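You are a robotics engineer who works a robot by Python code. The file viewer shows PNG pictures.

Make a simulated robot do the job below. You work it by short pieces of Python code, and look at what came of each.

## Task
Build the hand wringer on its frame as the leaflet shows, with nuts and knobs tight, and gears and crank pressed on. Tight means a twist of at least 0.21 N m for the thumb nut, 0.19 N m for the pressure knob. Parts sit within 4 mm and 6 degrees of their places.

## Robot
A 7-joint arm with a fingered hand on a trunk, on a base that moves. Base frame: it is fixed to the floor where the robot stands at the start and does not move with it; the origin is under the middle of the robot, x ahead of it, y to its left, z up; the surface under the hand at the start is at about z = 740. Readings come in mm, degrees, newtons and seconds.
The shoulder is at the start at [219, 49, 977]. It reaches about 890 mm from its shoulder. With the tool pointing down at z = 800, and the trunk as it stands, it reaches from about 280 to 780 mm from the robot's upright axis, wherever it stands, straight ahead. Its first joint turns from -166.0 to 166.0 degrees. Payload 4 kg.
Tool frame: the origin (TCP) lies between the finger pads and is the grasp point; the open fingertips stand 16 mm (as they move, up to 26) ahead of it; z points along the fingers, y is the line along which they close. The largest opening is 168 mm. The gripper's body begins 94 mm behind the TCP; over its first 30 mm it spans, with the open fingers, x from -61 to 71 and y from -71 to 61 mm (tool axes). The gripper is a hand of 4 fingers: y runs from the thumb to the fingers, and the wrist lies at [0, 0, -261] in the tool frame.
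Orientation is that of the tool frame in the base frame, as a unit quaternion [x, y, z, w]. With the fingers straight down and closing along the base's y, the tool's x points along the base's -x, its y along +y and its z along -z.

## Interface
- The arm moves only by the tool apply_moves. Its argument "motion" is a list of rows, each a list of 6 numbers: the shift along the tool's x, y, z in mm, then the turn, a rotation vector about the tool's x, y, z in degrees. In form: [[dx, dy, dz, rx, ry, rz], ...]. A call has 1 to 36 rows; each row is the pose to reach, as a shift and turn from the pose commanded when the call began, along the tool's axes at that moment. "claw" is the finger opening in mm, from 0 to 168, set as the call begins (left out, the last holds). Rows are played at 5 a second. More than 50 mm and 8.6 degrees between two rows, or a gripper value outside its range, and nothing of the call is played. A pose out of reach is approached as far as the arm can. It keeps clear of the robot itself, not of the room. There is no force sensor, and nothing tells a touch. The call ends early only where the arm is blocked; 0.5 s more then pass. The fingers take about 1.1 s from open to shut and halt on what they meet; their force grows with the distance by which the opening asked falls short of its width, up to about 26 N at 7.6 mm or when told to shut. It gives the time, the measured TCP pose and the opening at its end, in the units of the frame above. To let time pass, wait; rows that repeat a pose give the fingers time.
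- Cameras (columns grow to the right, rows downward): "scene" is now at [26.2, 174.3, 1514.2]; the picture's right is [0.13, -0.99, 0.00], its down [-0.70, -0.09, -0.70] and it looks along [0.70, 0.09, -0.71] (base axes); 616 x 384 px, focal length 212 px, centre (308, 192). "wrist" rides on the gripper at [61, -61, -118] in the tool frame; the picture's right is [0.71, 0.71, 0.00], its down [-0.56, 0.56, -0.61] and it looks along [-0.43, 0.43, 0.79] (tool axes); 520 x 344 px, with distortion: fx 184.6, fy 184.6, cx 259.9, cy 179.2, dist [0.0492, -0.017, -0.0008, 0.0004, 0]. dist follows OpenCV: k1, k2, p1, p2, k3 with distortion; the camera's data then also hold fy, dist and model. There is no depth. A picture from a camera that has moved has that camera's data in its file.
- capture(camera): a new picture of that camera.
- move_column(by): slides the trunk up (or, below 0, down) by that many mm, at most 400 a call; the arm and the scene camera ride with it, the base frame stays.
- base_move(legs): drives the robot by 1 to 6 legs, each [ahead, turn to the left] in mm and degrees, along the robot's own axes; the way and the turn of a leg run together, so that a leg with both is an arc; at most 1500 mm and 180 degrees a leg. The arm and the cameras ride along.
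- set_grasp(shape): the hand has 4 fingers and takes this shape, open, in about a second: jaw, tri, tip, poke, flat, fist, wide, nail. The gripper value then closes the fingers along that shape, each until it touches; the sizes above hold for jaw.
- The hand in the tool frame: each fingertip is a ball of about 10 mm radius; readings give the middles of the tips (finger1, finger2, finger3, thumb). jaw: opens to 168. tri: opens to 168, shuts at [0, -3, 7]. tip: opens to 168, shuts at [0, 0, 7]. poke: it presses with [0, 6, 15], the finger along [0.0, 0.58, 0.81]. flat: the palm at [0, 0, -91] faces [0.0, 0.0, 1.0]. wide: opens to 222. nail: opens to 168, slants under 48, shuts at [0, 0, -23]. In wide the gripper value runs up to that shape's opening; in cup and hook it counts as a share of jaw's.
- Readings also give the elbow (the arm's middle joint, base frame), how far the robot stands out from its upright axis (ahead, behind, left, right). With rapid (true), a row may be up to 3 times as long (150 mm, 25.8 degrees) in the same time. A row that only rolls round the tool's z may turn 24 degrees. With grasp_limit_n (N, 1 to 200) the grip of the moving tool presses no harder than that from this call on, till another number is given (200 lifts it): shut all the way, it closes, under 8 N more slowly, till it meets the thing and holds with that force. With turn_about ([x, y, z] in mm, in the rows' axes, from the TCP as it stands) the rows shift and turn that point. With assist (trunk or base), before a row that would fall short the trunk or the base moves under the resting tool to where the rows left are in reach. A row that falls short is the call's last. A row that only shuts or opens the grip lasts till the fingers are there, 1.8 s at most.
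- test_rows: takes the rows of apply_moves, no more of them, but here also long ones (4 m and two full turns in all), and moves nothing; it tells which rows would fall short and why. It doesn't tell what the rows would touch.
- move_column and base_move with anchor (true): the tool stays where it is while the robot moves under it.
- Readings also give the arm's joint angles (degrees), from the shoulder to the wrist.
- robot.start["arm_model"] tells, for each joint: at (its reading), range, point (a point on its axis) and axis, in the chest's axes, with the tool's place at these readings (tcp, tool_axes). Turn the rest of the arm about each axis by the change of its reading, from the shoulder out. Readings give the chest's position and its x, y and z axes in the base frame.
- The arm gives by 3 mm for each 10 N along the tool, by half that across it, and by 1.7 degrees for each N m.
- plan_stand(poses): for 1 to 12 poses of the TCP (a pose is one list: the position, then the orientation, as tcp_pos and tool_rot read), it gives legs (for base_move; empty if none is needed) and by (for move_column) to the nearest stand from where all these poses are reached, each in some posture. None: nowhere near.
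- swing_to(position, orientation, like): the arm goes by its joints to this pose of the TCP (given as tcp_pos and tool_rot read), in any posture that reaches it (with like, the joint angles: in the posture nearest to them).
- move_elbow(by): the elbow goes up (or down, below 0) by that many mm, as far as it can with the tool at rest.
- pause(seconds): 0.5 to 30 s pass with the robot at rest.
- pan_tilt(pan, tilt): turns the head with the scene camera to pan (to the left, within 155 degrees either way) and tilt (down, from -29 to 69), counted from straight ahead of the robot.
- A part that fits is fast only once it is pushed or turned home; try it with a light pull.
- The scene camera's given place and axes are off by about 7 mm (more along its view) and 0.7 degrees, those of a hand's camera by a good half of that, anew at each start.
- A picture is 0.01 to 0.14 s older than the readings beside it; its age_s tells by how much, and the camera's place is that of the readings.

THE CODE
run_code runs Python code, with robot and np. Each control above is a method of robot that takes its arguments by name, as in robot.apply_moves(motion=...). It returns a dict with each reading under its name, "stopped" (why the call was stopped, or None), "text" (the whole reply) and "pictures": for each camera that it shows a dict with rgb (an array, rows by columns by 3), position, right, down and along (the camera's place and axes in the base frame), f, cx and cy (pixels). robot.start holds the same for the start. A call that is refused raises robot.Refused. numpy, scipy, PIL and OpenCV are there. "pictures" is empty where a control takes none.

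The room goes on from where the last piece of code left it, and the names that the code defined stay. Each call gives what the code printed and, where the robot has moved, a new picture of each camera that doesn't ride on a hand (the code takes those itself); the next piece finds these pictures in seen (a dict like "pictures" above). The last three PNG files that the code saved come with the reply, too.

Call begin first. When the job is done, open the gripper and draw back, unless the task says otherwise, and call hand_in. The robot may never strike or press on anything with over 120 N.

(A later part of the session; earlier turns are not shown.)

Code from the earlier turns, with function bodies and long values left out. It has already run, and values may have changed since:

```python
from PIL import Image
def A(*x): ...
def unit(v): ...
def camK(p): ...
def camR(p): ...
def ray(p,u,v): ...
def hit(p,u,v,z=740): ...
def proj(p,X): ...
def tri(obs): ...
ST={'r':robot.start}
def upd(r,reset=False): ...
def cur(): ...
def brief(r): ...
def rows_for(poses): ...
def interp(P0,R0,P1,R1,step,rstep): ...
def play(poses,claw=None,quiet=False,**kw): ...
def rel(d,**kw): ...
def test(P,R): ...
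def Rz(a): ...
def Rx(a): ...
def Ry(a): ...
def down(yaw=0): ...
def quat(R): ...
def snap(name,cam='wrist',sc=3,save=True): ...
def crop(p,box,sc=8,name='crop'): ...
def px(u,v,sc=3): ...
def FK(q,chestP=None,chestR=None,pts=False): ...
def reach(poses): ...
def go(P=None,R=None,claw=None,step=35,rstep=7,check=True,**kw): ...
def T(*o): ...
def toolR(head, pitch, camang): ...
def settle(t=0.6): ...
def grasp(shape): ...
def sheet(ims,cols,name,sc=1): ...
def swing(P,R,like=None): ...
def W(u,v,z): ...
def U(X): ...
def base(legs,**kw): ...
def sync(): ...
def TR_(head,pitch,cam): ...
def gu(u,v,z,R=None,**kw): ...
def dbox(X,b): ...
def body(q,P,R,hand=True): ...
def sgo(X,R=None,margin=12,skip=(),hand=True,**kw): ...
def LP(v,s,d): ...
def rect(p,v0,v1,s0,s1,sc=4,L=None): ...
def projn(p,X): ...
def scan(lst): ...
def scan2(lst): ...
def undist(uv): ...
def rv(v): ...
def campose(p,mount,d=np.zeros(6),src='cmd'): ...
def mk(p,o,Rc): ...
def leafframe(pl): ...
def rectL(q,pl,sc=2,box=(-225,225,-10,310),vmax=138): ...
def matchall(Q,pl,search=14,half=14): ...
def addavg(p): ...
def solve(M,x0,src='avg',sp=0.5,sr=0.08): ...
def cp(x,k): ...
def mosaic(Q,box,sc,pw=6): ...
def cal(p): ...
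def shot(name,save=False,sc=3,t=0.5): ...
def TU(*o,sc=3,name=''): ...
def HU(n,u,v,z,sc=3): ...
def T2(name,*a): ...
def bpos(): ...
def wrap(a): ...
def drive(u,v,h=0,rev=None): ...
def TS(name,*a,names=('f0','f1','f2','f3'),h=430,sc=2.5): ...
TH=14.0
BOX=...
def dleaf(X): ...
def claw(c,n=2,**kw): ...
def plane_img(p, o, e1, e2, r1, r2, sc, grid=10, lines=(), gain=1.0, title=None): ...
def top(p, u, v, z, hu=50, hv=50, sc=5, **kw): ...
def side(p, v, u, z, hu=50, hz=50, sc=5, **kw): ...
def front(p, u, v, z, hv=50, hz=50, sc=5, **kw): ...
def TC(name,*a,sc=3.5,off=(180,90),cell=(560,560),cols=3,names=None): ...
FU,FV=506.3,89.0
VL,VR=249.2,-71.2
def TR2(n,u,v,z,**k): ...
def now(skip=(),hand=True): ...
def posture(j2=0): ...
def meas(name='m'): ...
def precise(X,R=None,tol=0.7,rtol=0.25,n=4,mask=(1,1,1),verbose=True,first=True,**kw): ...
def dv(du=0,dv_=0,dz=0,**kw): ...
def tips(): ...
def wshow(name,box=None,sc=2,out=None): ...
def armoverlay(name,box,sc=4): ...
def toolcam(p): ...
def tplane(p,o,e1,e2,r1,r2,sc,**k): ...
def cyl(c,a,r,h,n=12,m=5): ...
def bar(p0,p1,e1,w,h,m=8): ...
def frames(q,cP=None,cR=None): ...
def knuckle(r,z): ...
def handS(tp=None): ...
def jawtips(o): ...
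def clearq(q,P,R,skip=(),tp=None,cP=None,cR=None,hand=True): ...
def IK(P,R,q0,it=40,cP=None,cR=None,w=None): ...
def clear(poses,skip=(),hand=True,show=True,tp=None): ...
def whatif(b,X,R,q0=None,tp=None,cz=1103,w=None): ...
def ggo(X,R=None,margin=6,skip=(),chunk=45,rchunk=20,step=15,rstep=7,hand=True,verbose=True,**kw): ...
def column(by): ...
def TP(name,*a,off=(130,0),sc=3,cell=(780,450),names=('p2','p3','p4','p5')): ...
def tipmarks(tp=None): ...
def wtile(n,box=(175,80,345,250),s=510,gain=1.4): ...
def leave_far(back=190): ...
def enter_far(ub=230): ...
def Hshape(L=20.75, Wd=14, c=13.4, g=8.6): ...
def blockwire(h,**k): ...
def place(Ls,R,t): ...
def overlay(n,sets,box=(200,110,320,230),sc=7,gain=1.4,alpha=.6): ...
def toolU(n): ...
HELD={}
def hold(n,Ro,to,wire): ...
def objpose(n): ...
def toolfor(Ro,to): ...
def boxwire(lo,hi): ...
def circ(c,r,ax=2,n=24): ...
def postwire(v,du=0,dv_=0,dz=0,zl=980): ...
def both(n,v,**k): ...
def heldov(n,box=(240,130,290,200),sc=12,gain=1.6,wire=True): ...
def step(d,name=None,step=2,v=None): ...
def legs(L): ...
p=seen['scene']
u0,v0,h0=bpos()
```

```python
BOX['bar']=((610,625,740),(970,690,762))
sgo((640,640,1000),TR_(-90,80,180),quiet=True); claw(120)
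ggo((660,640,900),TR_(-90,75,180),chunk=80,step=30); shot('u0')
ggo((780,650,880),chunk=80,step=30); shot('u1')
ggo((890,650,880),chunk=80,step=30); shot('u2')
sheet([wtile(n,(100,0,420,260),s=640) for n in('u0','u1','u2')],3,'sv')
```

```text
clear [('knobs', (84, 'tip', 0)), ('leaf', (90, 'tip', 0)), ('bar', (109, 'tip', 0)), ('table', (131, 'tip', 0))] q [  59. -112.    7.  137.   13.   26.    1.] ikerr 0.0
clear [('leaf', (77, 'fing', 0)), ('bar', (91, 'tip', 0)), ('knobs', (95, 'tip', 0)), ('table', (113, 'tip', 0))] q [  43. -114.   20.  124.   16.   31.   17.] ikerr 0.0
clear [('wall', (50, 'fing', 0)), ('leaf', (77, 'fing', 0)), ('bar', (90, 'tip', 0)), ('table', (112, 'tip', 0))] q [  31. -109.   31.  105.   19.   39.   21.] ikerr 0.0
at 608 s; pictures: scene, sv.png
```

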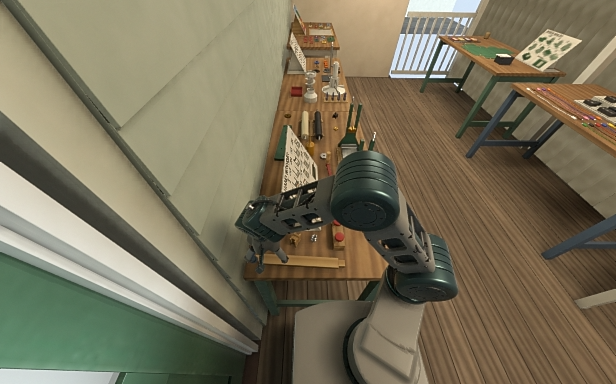

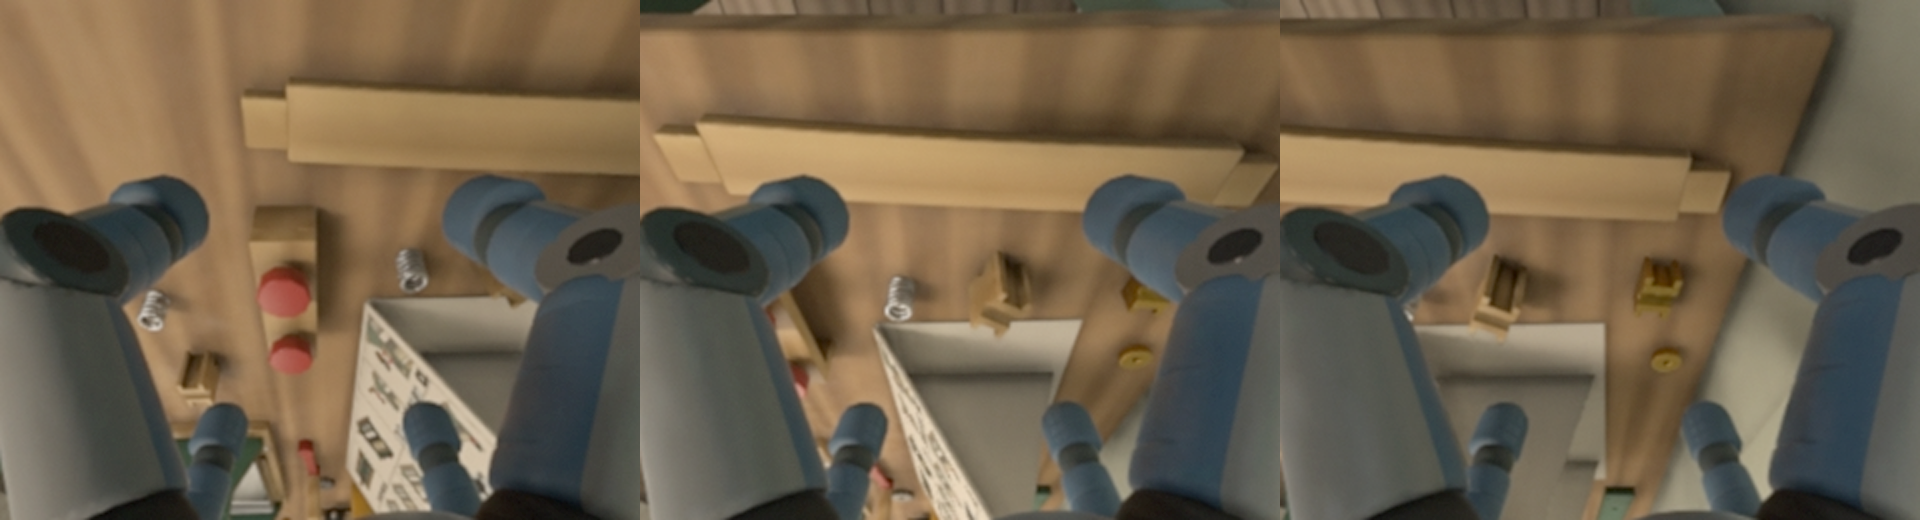

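```python
def TW(name,*a): return TC(name,*a,sc=2,off=(100,0),cell=(640,520),cols=3,names=['u0','u1','u2'])
TW('bar end near',(0,(243,95)),(1,(654,133))); TW('bar shoulder',(0,(286,86)),(1,(696,123))); TW('bar far end',(1,(1277,160)),(2,(1730,171)));TW('bar far shoulder',(1,(1243,149)),(2,(1691,157)))
TW('nut',(1,(1136,358)),(2,(1666,360))); TW('spring',(0,(413,281)),(1,(897,310)))
ims=[top('u0',735,555,770,35,35,6),top('u1',735,555,770,35,35,6),top('u1',825,560,786,35,35,6),top('u2',825,560,786,35,35,6),top('u2',932,569,764.5,35,35,6),top('u2',954,470,752,35,35,6),top('u1',954,470,752,35,35,6),top('u0',630,550,805,70,70,3,grid=20)]
sheet(ims,4,'sv')
```

```text
bar end near [614.3 679.  752. ] [0.1 0.1]
bar shoulder [638.  682.7 749.6] [0.3 0.3]
bar far end [963.2 660.4 751.3] [0.8 0.8]
bar far shoulder [938.4 668.6 753. ] [0. 0.]
nut [950.9 477.3 755.9] [0.2 0.2]
spring [729.2 560.4 768.7] [0.1 0.1]
at 608 s; pictures: sv.png
```

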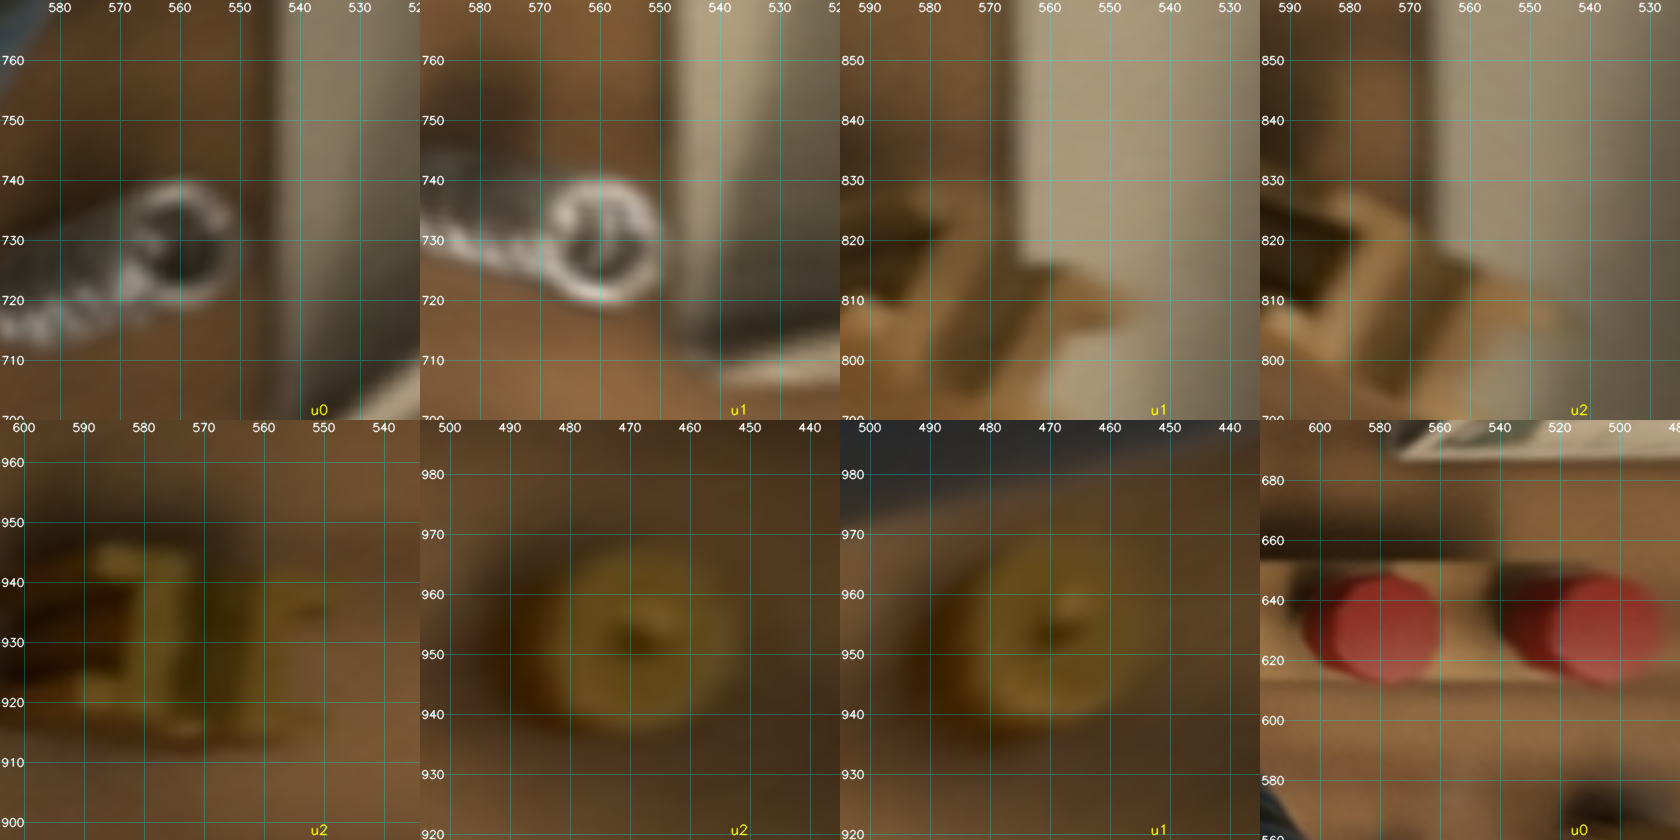

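```python
def lean(R,tu=0,tv=0):  # wrist leans toward +u by tu and toward +v by tv degrees
    ax=Rz(TH)@A(-tv,tu,0); return rv(ax)@R
BOX['woodB']=((785,542,740),(830,594,787)); BOX['bar']=((610,628,740),(968,686,754)); BOX['rib2']=((780,425,740),(884,440,790)); BOX['stand']=((700,98,740),(895,520,743))
BOX['knobs']=((610,478,740),(656,615,810))
def hover(X,R,z,opening,ztop,margin=5,skip=(),pre=None):
    claw(opening)
    if pre is not None: ggo(pre,R,margin=margin,skip=skip,chunk=80,step=25,verbose=False)
    ggo((X[0],X[1],z+6),R,margin=margin,skip=skip,verbose=False); precise((X[0],X[1],z),R,n=3); now(skip)
    sheet([top('m',round(X[0]),round(X[1]),ztop,45,45,6,gain=1.5,lines=tipmarks()),wtile('m',s=540)],2,'sv')
Rs2=lean(TR_(0,90,90),-3,11)
hover((729.3,561,),Rs2,803,38,770,pre=(735,600,860))
clear([(W(729.3,561,767),Rs2)],('table','stand'))
```

```text
Traceback (most recent call last):
  File "code59", line 12, in <module>
    hover((729.3,561,),Rs2,803,38,770,pre=(735,600,860))
    ~~~~~^^^^^^^^^^^^^^^^^^^^^^^^^^^^^^^^^^^^^^^^^^^^^^^
  File "code59", line 9, in hover
    ggo((X[0],X[1],z+6),R,margin=margin,skip=skip,verbose=False); precise((X[0],X[1],z),R,n=3); now(skip)
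    ~~~^^^^^^^^^^^^^^^^^^^^^^^^^^^^^^^^^^^^^^^^^^^^^^^^^^^^^^^^^
  File "code35", line 5, in ggo
    if m<margin: raise RuntimeError('too close '+str(b))
                 ^^^^^^^^^^^^^^^^^^^^^^^^^^^^^^^^^^^^^^^
RuntimeError: too close [('leaf', (-5, 'fing', 4)), ('knobs', (27, 'fing', 4)), ('woodB', (27, 'tip', 4))]
at 613 s; pictures: scene
```

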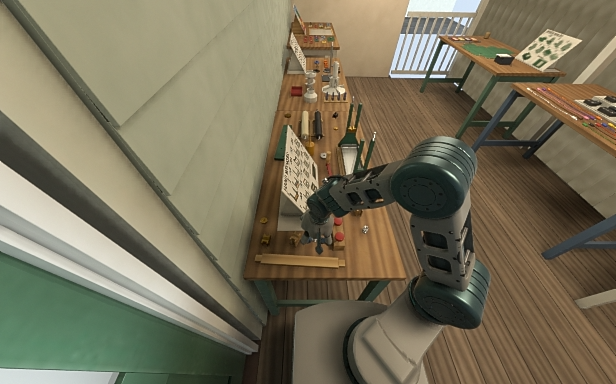

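```python
def handclear(X,R,tp,skip):
    S=handS(tp); Y=np.array([s[0] for s in S])@(Rz(-TH)@R).T+A(X); rr=A([s[1] for s in S]); out=[]
    for n in list(BOX)+['leaf']:
        if n in skip: continue
        d=(dleaf(Y) if n=='leaf' else dbox(Y,BOX[n]))-rr; out.append((round(d.min(),1),n))
    return min(out)
res=[]
for cam in (60,75,90,105,120):
  for tu in(0,-5,-10):
    for tv in(8,12,16,20):
        R=lean(TR_(0,90,cam),tu,tv); zt=U(R[:,2])
        res.append((min(handclear(A(729.3,561,767)-zt*s,R,jawtips(36),('table','stand')) for s in(0,10,20,30,45)),cam,tu,tv))
for r_ in sorted(res,reverse=True)[:25]: print(r_)
```

```text
((np.float64(9.9), 'leaf'), 90, 0, 20)
((np.float64(8.9), 'leaf'), 90, -5, 20)
((np.float64(8.1), 'leaf'), 90, 0, 16)
((np.float64(6.7), 'leaf'), 90, -10, 20)
((np.float64(5.3), 'leaf'), 90, -5, 16)
((np.float64(4.6), 'leaf'), 105, 0, 20)
((np.float64(4.0), 'knobs'), 105, -5, 20)
((np.float64(3.8), 'leaf'), 90, 0, 12)
((np.float64(3.3), 'leaf'), 105, 0, 16)
((np.float64(3.0), 'leaf'), 105, -5, 16)
((np.float64(3.0), 'leaf'), 90, -10, 16)
((np.float64(2.1), 'leaf'), 105, 0, 12)
((np.float64(1.9), 'leaf'), 105, -5, 12)
((np.float64(1.2), 'leaf'), 90, -5, 12)
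((np.float64(1.1), 'leaf'), 105, 0, 8)
((np.float64(0.9), 'leaf'), 105, -5, 8)
((np.float64(-0.4), 'knobs'), 105, -10, 12)
((np.float64(-0.6), 'leaf'), 120, 0, 20)
((np.float64(-0.6), 'knobs'), 105, -10, 8)
((np.float64(-0.7), 'leaf'), 90, -10, 12)
((np.float64(-0.7), 'knobs'), 105, -10, 16)
((np.float64(-1.5), 'knobs'), 105, -10, 20)
((np.float64(-1.7), 'leaf'), 120, 0, 16)
((np.float64(-1.7), 'leaf'), 120, -5, 16)
((np.float64(-2.0), 'leaf'), 90, 0, 8)
at 613 s; pictures: none, as the robot has not moved
```

```python
def marks_for(X,R,tp=None):
    return tipmarks([A(X)+U(R@A(f)) for f in (ST['r']['fingertips'] if tp is None else tp)])
def approach(G,R,back,ztop,opening,margin=4,skip=('table','stand'),pre=None):
    zt=U(R[:,2]); G=A(G); claw(opening)
    if pre is not None: ggo(pre,R,margin=margin,skip=skip,chunk=80,step=25,verbose=False)
    ggo(G-zt*(back+6),R,margin=margin,skip=skip,verbose=False); precise(G-zt*back,R,n=3); now(skip)
    sheet([top('m',round(G[0]),round(G[1]),ztop,45,45,6,gain=1.5,lines=marks_for(G,R)),wtile('m',s=540)],2,'sv')
def grab(G,R,back,force,corr=(0,0,0),lift=(0,0,25),skip=('table','stand')):
    zt=U(R[:,2]); dv(*corr,quiet=True,check=False); dv(*(zt*back),step=7,quiet=True); print('down',U(meas('q0')[0])); now(skip)
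    r=claw(0,n=4,grasp_limit_n=force); print(r['grip_width'],r['fingertips']); Pm,Rm=meas('q1'); print(U(Pm))
    dv(*lift,step=6,quiet=True); Pm,Rm=meas('q2'); print(U(Pm),ST['r']['grip_width'],ST['r']['fingertips'])
    sheet([wtile(n) for n in('q0','q1','q2')],3,'sv')
Rs2=lean(TR_(0,90,90),0,16); G=A(729.3,562,769)
approach(G,Rs2,32,770,36,pre=(730,595,860))
```

```text
at [730.2 571.6 800.7] err [0.9 0.8 1. ] rot [-0.05, 0.33, 0.39] iters 2 cmd off [-0.6 -0.1  1.1]
clear [('leaf', (10, 'fing', 0)), ('knobs', (22, 'fing', 0)), ('woodB', (22, 'tip', 0)), ('bar', (42, 'tip', 0))] q [  48. -102.   36.  120.   13.   14.    3.] ikerr 0.0
at 619 s; pictures: scene, sv.png
```

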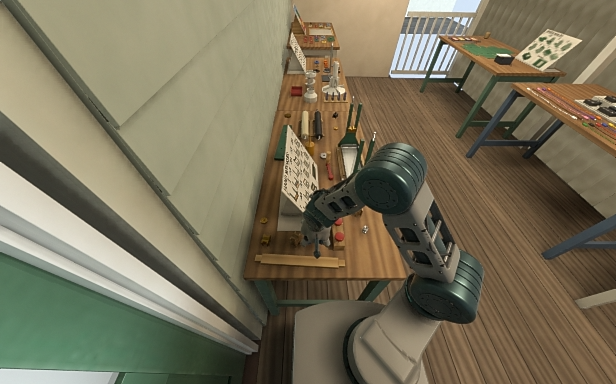

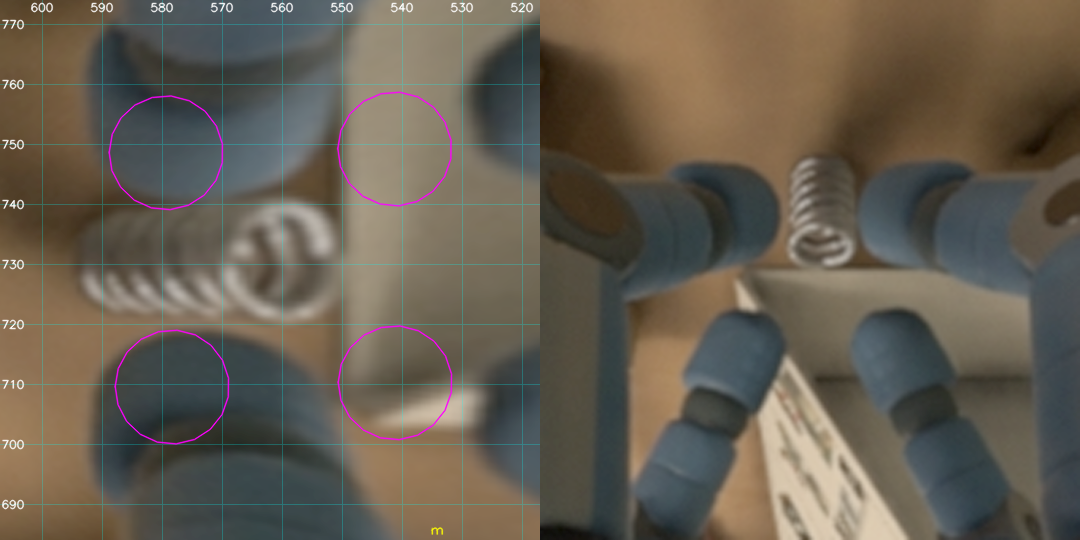

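```python
grab(G,Rs2,32,7,corr=(0,-0.6,-1),lift=(0,7,25))
```

```text
down [731.  561.7 769.3]
clear [('leaf', (11, 'tip', 0)), ('woodB', (12, 'tip', 0)), ('knobs', (18, 'fing', 0)), ('bar', (27, 'tip', 0))] q [  49. -101.   43.  116.   13.   11.    3.] ikerr 0.0
18.1 [[18.6, 0.1, 6.6], [0.4, 18.2, 5.8], [-16.9, 0.1, 5.5], [-0.2, -18.0, 5.6]]
[731.  561.7 769.3]
[729.5 568.5 794.2] 18.2 [[18.6, 0.2, 6.3], [0.4, 18.2, 5.8], [-16.9, 0.1, 5.5], [-0.2, -18.0, 5.6]]
at 626 s; pictures: scene, sv.png
```

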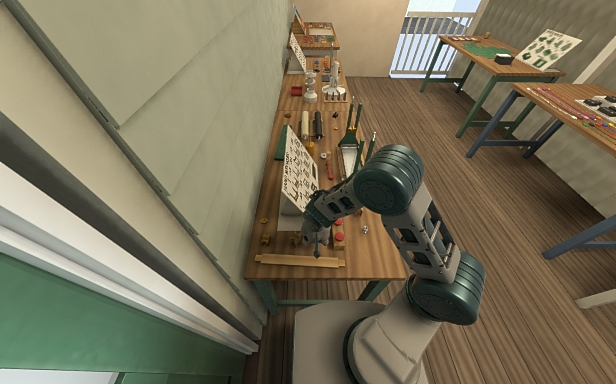

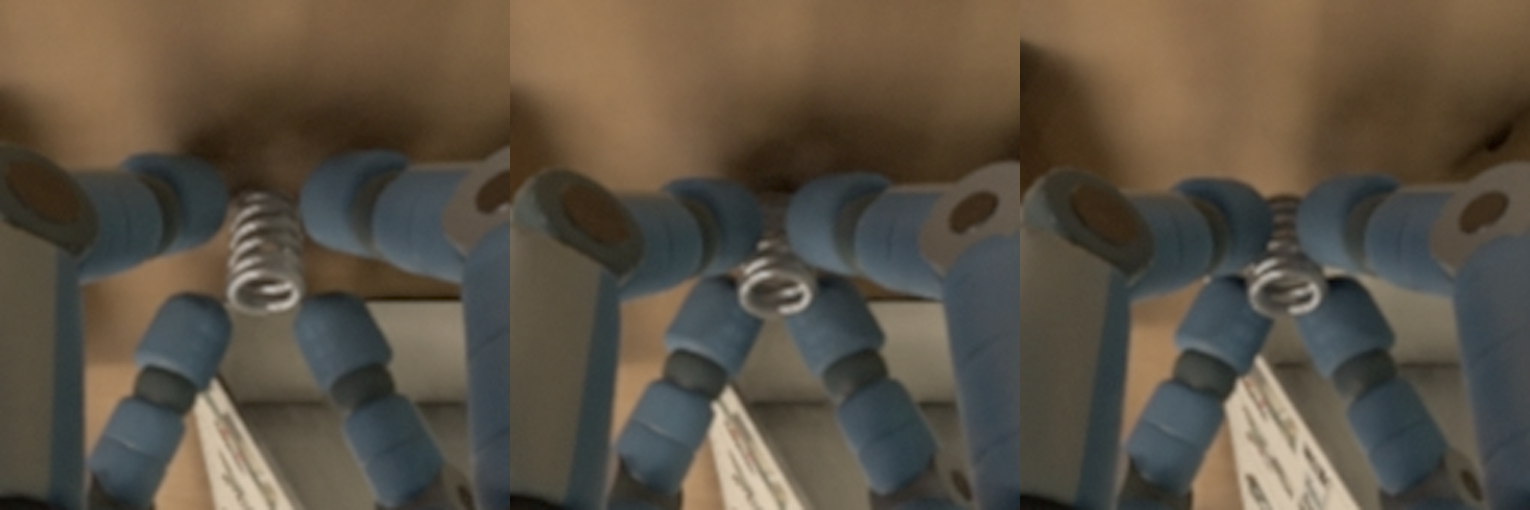

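```python
def setdown(X,R,zg,opening,up=45,name='q3',ztop=770,skip=('table',),via=None):
    zt=U(R[:,2])
    if via is not None: ggo(via,R,chunk=80,step=25,verbose=False,margin=4)
    ggo((X[0],X[1],zg+25),R,chunk=80,step=25,margin=4,skip=skip); gu(X[0],X[1],zg+3,step=6,quiet=True); z=U(meas()[0])[2]
    dv(0,0,zg-1.2-z,step=2,quiet=True); print('set',U(meas()[0]))
    claw(ST['r']['grip_width']+8,n=3); claw(opening,n=3); dv(*(-zt*up),step=10,quiet=True); shot(name)
    return [top(name,round(X[0]),round(X[1]),ztop,40,40,6,gain=1.3),wtile(name,s=480)]
ggo((725,600,890),verbose=False,margin=4)
im1=setdown((445,470),Rs2,769.3,38,via=(460,520,890)); sheet(im1,2,'sv0')
BOX['springB']=((434,457,740),(456,479,771))
ggo((460,540,890),chunk=80,step=25,verbose=False); ggo((780,620,890),chunk=80,step=30,verbose=False)
res=[]
for tu in(0,5):
    for tv in(6,9,12,15):
        R=lean(TR_(0,90,65),tu,tv); zt=U(R[:,2]); print(tu,tv,min(handclear(A(807.5,569,781)-zt*s,R,jawtips(54),('table','stand','woodB')) for s in(0,10,20,30,45)))
```

```text
clear [('springA', (31, 'tip', 0)), ('woodA', (35, 'tip', 0)), ('knobs', (114, 'fing', 0)), ('bar', (167, 'fing', 0))] q [ 69. -70.  40. 112.   0.  12. -45.] ikerr 0.0
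set [446.6 470.1 768.7]
0 6 (np.float64(7.3), 'leaf')
0 9 (np.float64(15.0), 'leaf')
0 12 (np.float64(18.5), 'bar')
0 15 (np.float64(17.0), 'bar')
5 6 (np.float64(10.6), 'leaf')
5 9 (np.float64(18.9), 'leaf')
5 12 (np.float64(19.5), 'bar')
5 15 (np.float64(17.9), 'bar')
at 651 s; pictures: scene, sv0.png
```

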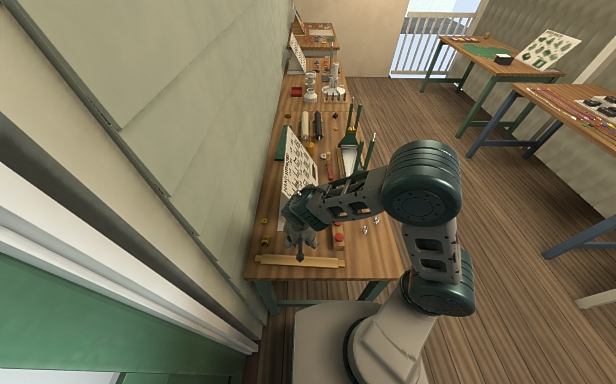

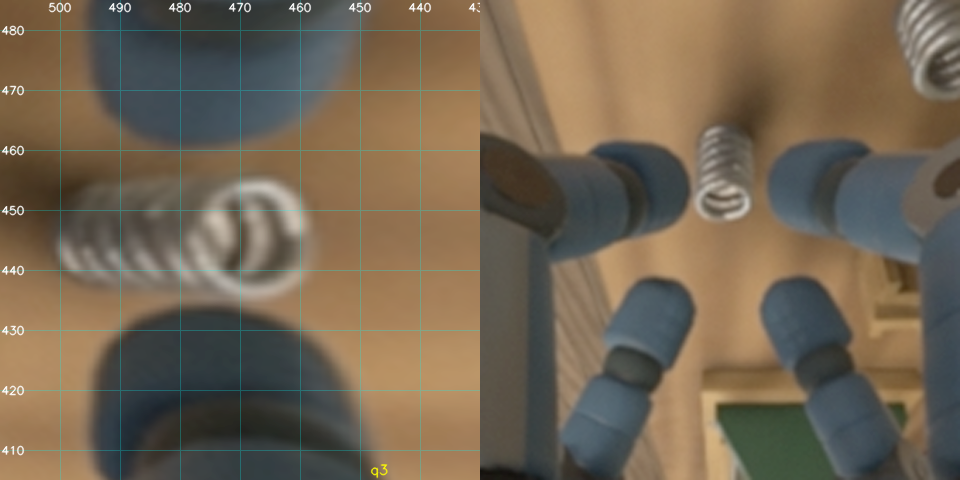

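```python
Rw2=lean(TR_(0,90,65),3,7); G=A(807.8,569,781)
approach(G,Rw2,36,786,56,skip=('table','stand','woodB'),pre=(810,590,870))
```

```text
at [808.8 573.8 816.1] err [-0.9  0.4 -0.6] rot [-0.37, -0.05, 0.04] iters 2 cmd off [-1.9 -0.4 -0.7]
clear [('leaf', (13, 'lobe', 0)), ('bar', (44, 'tip', 0)), ('rib2', (89, 'tip', 0)), ('knobs', (93, 'fing', 0))] q [ 38. -95.  40. 103.  10.  35.  31.] ikerr 0.0
at 658 s; pictures: scene, sv.png
```

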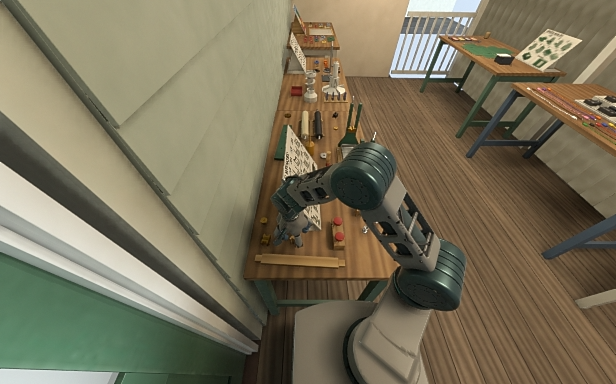

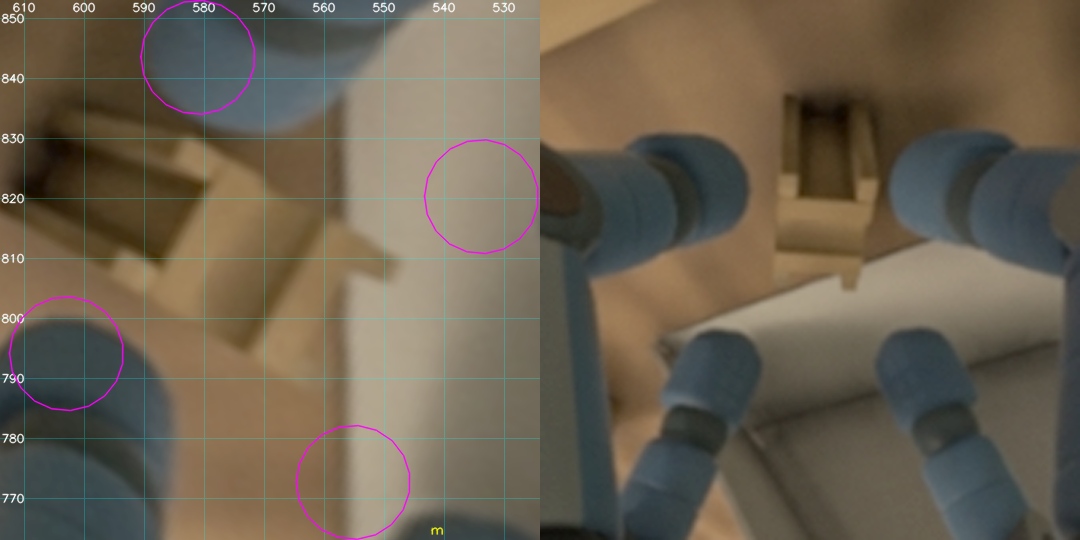

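```python
Rw2b=lean(TR_(0,90,61.5),3,7); go(None,Rw2b@Rw2.T@ST['R'],quiet=True)
grab(G,Rw2b,36,12,corr=(1.5,2.2,0),lift=(0,5,25),skip=('table','stand','woodB'))
```

```text
down [808.9 570.9 781.2]
clear [('bar', (16, 'tip', 0)), ('leaf', (18, 'lobe', 0)), ('rib2', (69, 'fing', 0)), ('knobs', (80, 'fing', 0))] q [ 40. -96.  48.  99.   9.  31.  35.] ikerr 0.0
41.5 [[27.9, 0.2, 4.9], [-0.5, 24.6, 3.7], [-24.1, 0.4, 4.2], [0.1, -28.4, 4.5]]
[808.9 571.3 779.8]
[807.9 574.1 805.8] 41.1 [[27.1, -0.7, 5.1], [-0.5, 25.3, 4.7], [-24.3, 0.0, 4.5], [0.1, -28.4, 4.5]]
at 666 s; pictures: scene, sv.png
```

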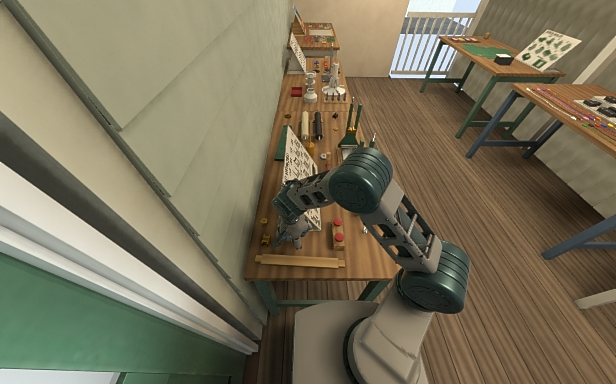

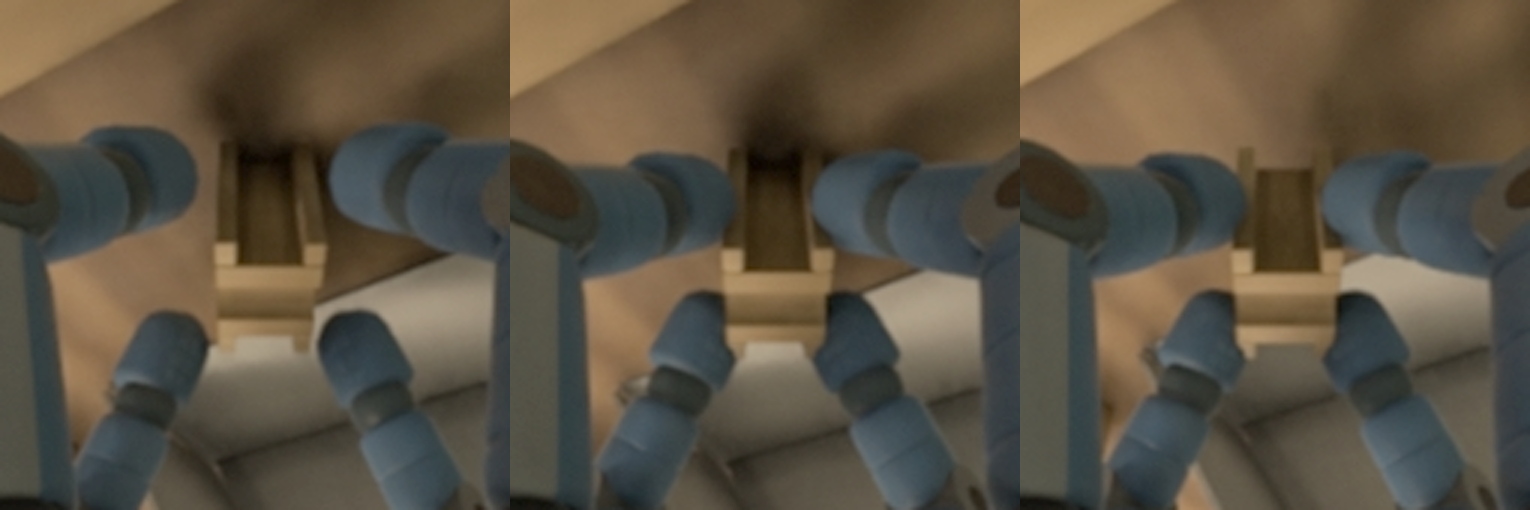

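```python
del BOX['woodB']
ggo((805,600,900),verbose=False,margin=4)
Rp=Rz(28.5)@Rw2b
im1=setdown((520,610),Rp,780,56,via=(530,615,900),ztop=786,up=50); sheet(im1,2,'sv0')
BOX['woodB']=((505,588,740),(535,632,787)); BOX['brassB']=((914,546,740),(946,592,765))
ggo((530,620,900),chunk=80,step=25,verbose=False); claw(40)
Rn=lean(TR_(0,90,90),-3,0)
ggo((880,600,900),Rn,chunk=80,step=30,verbose=False); ggo((940,540,850),verbose=False); ggo((944,430,850),verbose=False); shot('n0')
G=A(952,470,760)
approach(G,Rn,30,753,40,margin=2)
Image.fromarray(top('n0',953,470,753,30,30,8,gain=1.5)).save('sv1.png')
```

```text
clear [('knobs', (48, 'tip', 0)), ('springA', (59, 'tip', 0)), ('bar', (69, 'tip', 0)), ('springB', (112, 'fing', 0))] q [ 68. -86.  25. 136.   2.  12. -29.] ikerr 0.0
set [521.8 609.4 779.3]
at [950.  469.4 789. ] err [-0.5 -0.6 -1. ] rot [0.17, 0.13, 0.08] iters 2 cmd off [-0.7  0.3 -0.5]
clear [('wall', (4, 'fing', 0)), ('rib2', (25, 'tip', 0)), ('leaf', (36, 'fore', 0)), ('brassB', (46, 'tip', 0))] q [  7. -54.  58.  71.  -3.  50.   4.] ikerr 0.0
at 704 s; pictures: scene, sv0.png, sv.png, sv1.png
```

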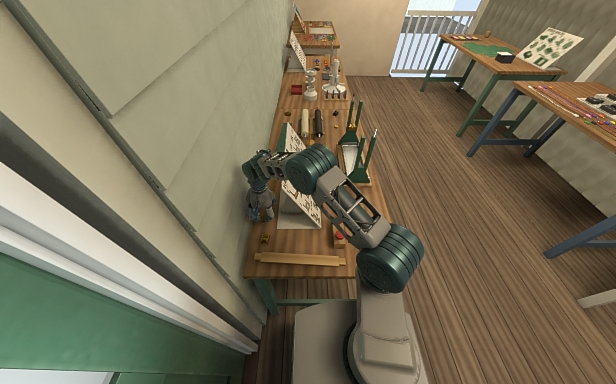

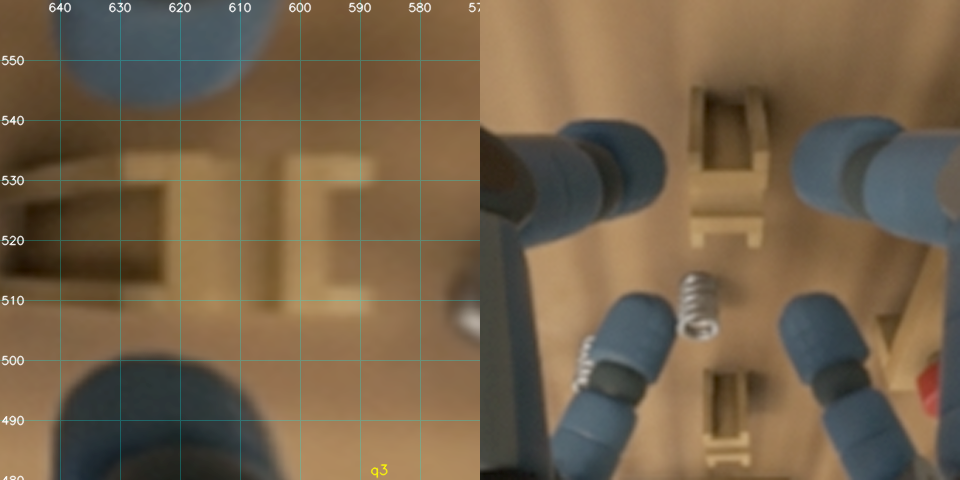

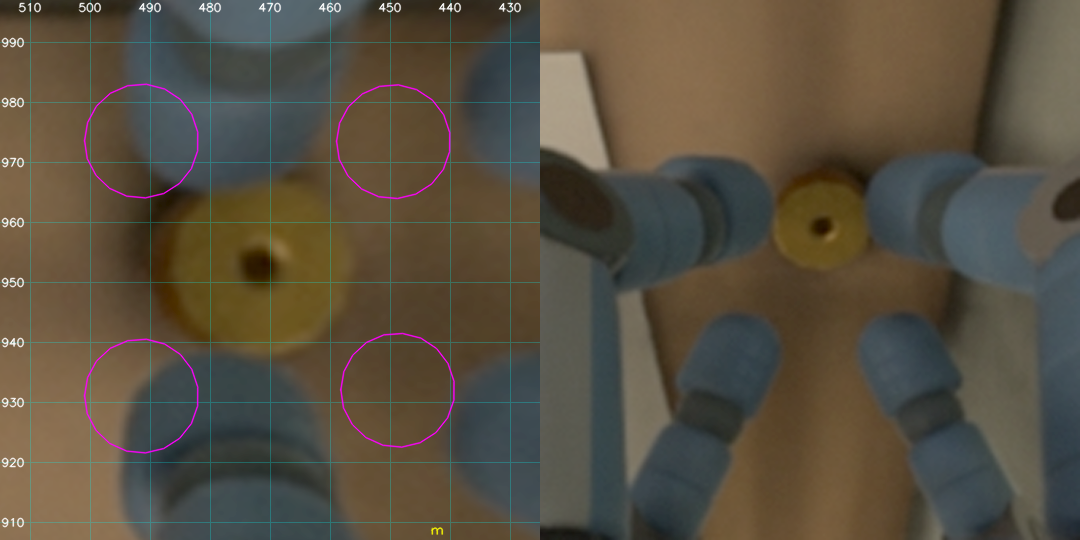

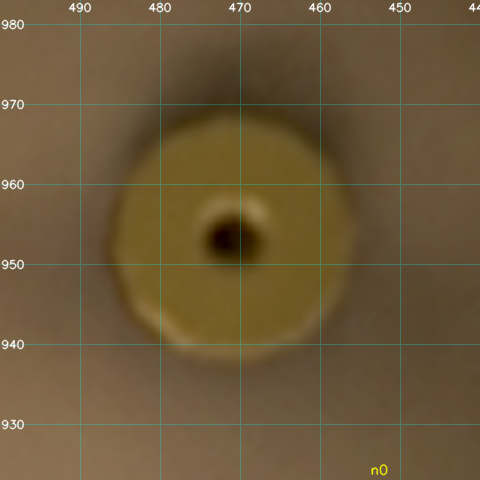

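```python
grab(G,Rn,30,10,corr=(1.0,1.0,-0.5),lift=(-4,0,25))
```

```text
down [953.3 471.2 759. ]
clear [('wall', (1, 'fing', 0)), ('rib2', (13, 'fing', 0)), ('leaf', (15, 'fore', 0)), ('brassB', (31, 'tip', 0))] q [  6. -53.  62.  70.  -3.  46.   4.] ikerr 0.0
27.2 [[21.3, -0.7, 6.4], [0.2, 22.1, 5.3], [-22.1, 0.3, 6.1], [-0.9, -20.9, 6.3]]
[953.3 471.2 758.5]
[949.5 471.5 783.4] 26.6 [[21.3, -0.7, 6.4], [0.2, 22.1, 5.3], [-22.1, 0.3, 6.1], [-0.9, -20.9, 6.3]]
at 711 s; pictures: scene, sv.png
```

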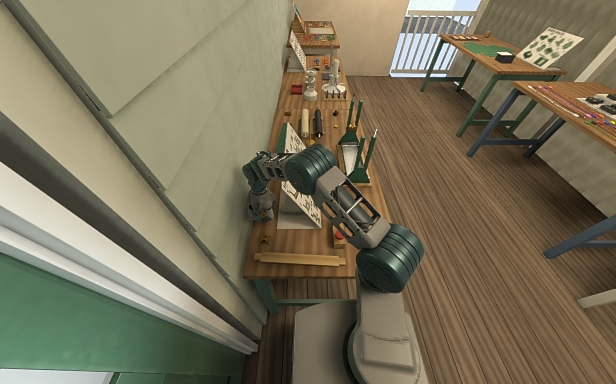

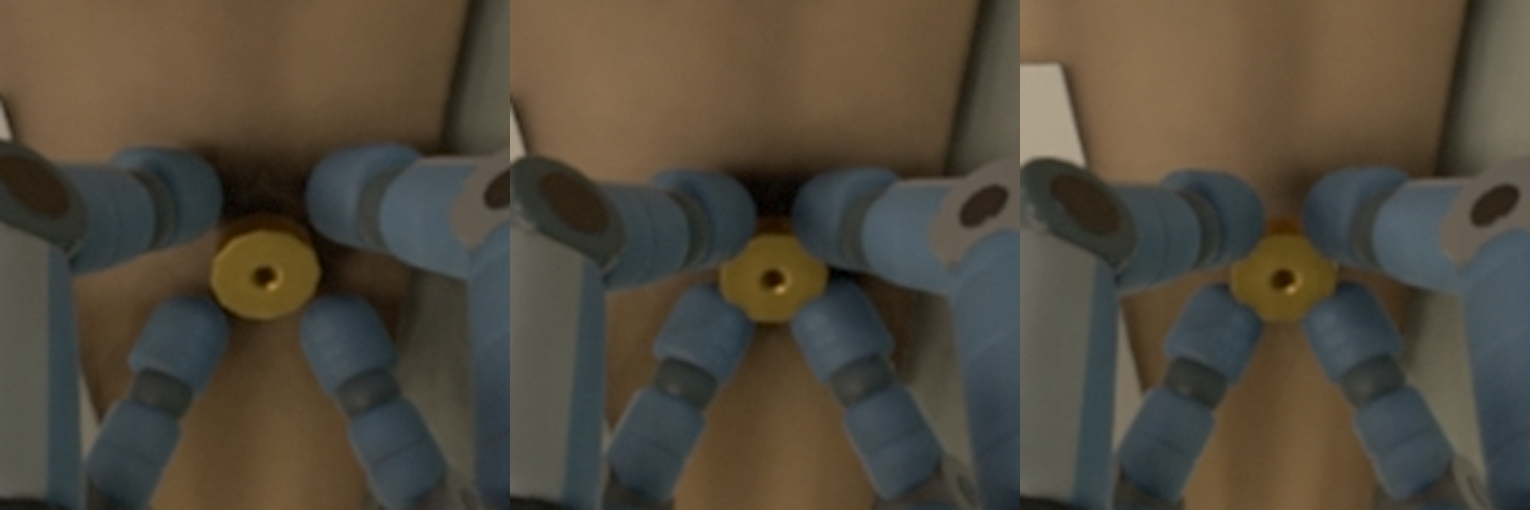

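```python
ggo((944,480,850),verbose=False,margin=1); ggo((935,560,870),verbose=False,margin=4); ggo((860,610,900),verbose=False,margin=4)
im1=setdown((440,560),Rn,759.5,42,via=(470,600,900),ztop=752,up=40); sheet(im1,2,'sv0')
BOX['nutB']=((424,544,740),(456,576,753))
ggo((460,590,900),chunk=80,step=25,verbose=False); del BOX['brassB']
Rb2=TR_(0,90,83); G=A(930,568.7,766)
ggo((860,610,890),Rb2,chunk=80,step=30,verbose=False)
approach(G,Rb2,30,764.5,54,pre=(928,575,850))
```

```text
clear [('springA', (31, 'tip', 0)), ('woodB', (31, 'tip', 0)), ('springB', (53, 'tip', 0)), ('woodA', (77, 'fing', 0))] q [ 65. -61.  34. 119.  -4.  27. -48.] ikerr 0.0
set [438.8 560.3 758.1]
at [930.4 569.  794.6] err [ 0.4  0.3 -1.4] rot [-0.27, -0.15, 0.01] iters 2 cmd off [-0.7  0.7 -1.1]
clear [('wall', (13, 'fing', 0)), ('bar', (34, 'tip', 0)), ('leaf', (48, 'j6', 0)), ('rib2', (87, 'fing', 0))] q [ 12. -70.  46.  92.   0.  41.  20.] ikerr 0.0
at 750 s; pictures: scene, sv0.png, sv.png
```

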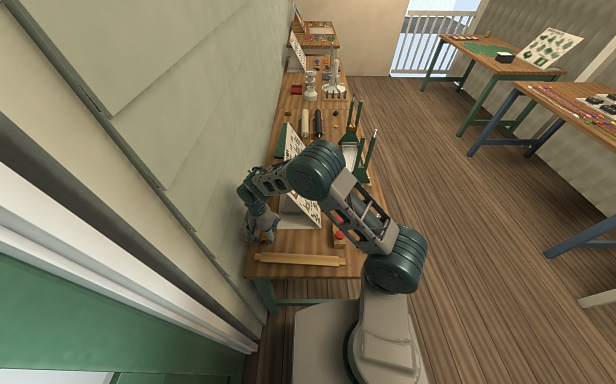

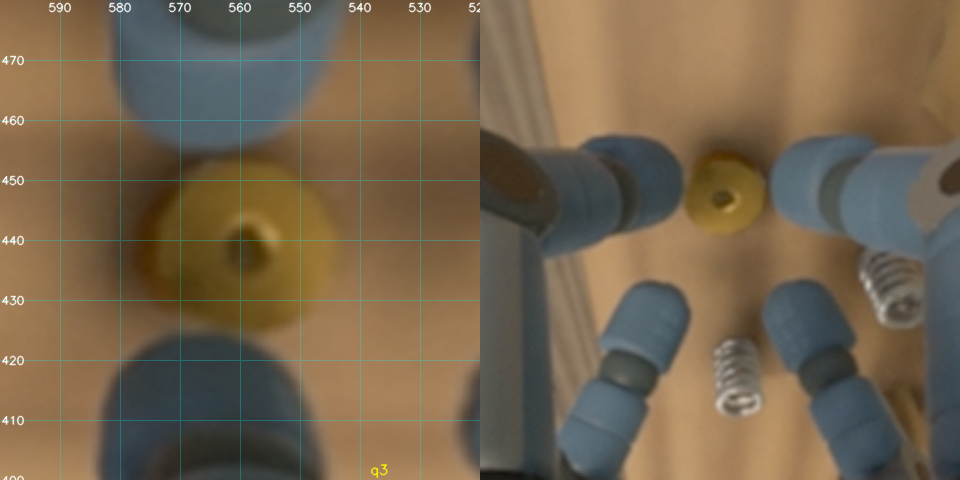

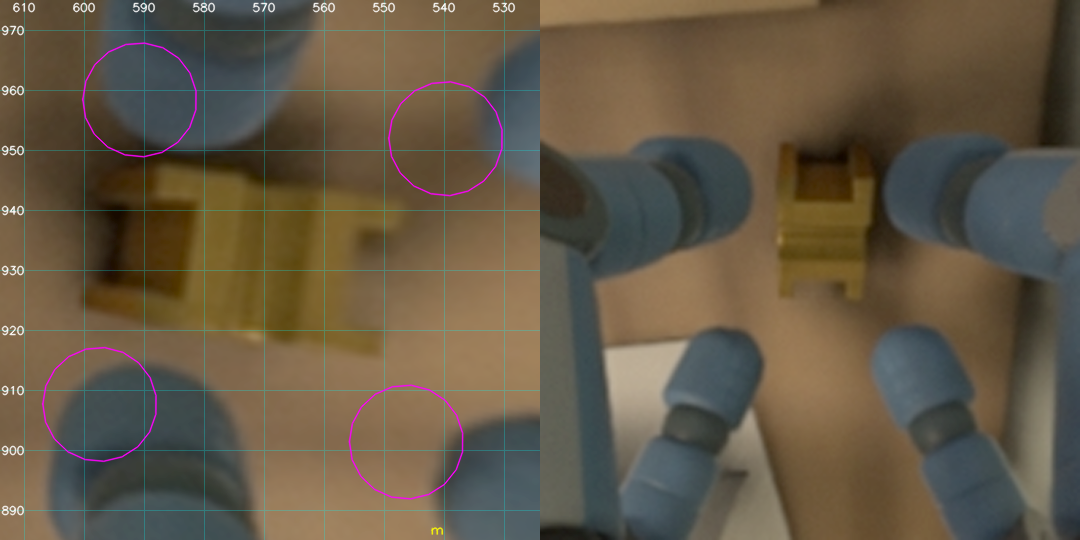

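```python
go(None,Rz(-1.3)@ST['R'],quiet=True)
grab(G,Rb2,29,16,corr=(1.1,0,0),lift=(-3,0,25))
sheet([overlay('q1',[(place(blockwire(24,Wd=13.2,c=13.3,g=8.5),Rz(90-8.3),A(931.5,569,741)),(0,255,255))],box=(210,115,310,215),sc=7),top('q1',931,569,765,25,25,14,gain=1.4,grid=5)],2,'sv2')
```

```text
down [930.  569.6 766.6]
clear [('wall', (13, 'fing', 0)), ('bar', (18, 'tip', 0)), ('leaf', (37, 'j6', 0)), ('rib2', (79, 'fing', 0))] q [ 13. -71.  52.  90.   0.  38.  21.] ikerr 0.0
37.9 [[15.8, -0.1, 0.8], [-0.2, 30.7, 7.4], [-25.8, -0.2, 5.2], [0.0, -17.4, 2.2]]
[930.4 569.7 766.5]
[927.  570.1 791.5] 37.1 [[13.7, -0.2, 1.9], [-0.2, 30.7, 7.4], [-25.8, -0.2, 5.2], [-0.2, -16.8, 1.6]]
at 758 s; pictures: scene, sv.png, sv2.png
```

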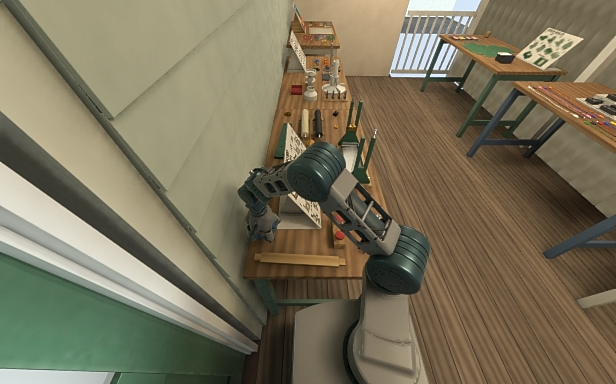

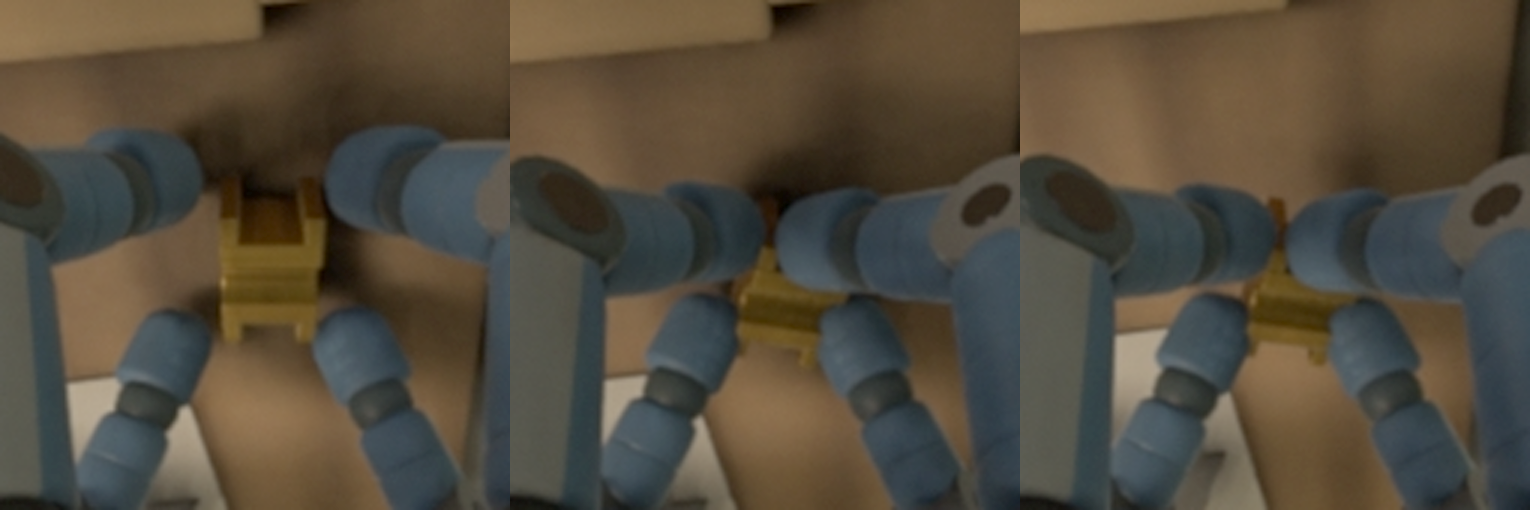

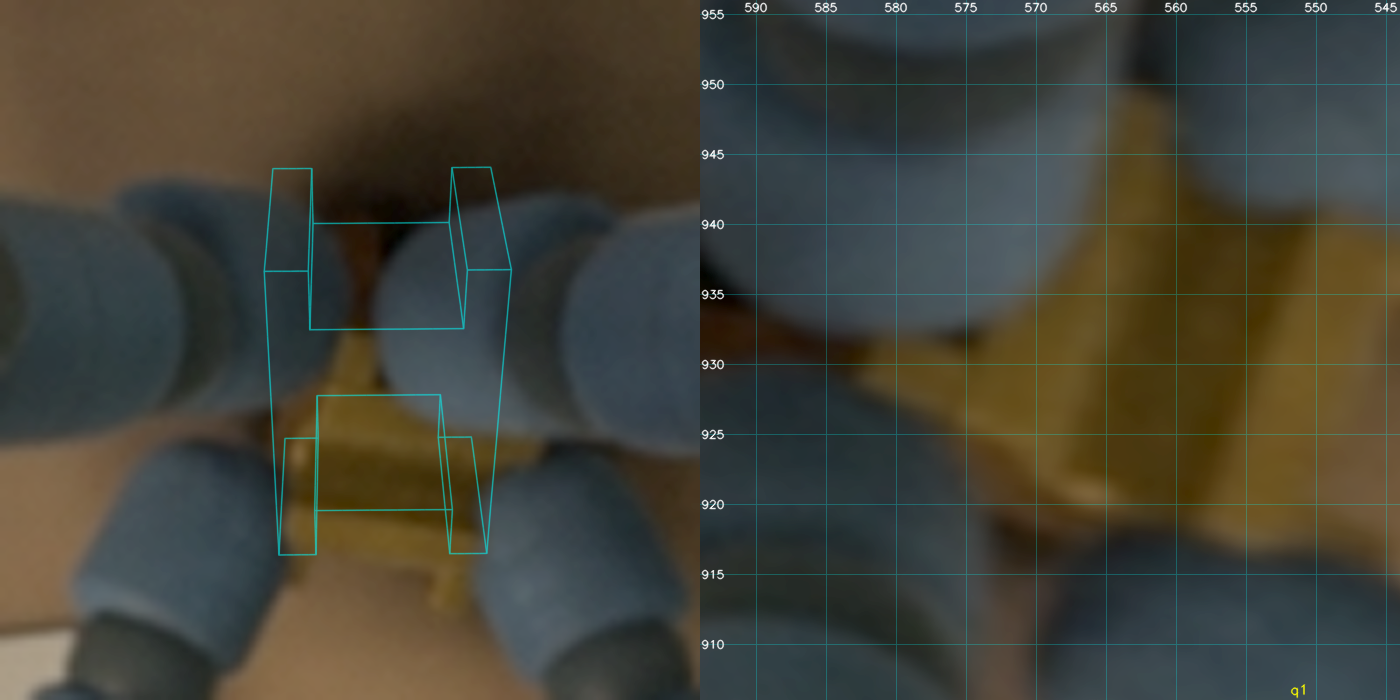

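```python
dv(0,0,-24.5,step=4,quiet=True); print(U(meas()[0]))
r=claw(45,n=3); r=claw(62,n=3); print(r['fingertips']); shot('q0'); dv(0,0,35,step=6,quiet=True); shot('q3')
sheet([top('q3',930,562,765,40,40,7,gain=1.5),wtile('q0',s=560),wtile('q3',s=560)],3,'sv')
```

```text
[927.9 569.  766.7]
[[40.5, -0.2, 7.0], [-0.3, 40.7, 7.0], [-41.0, 0.0, 6.9], [-0.2, -39.8, 5.8]]
at 765 s; pictures: scene, sv.png
```

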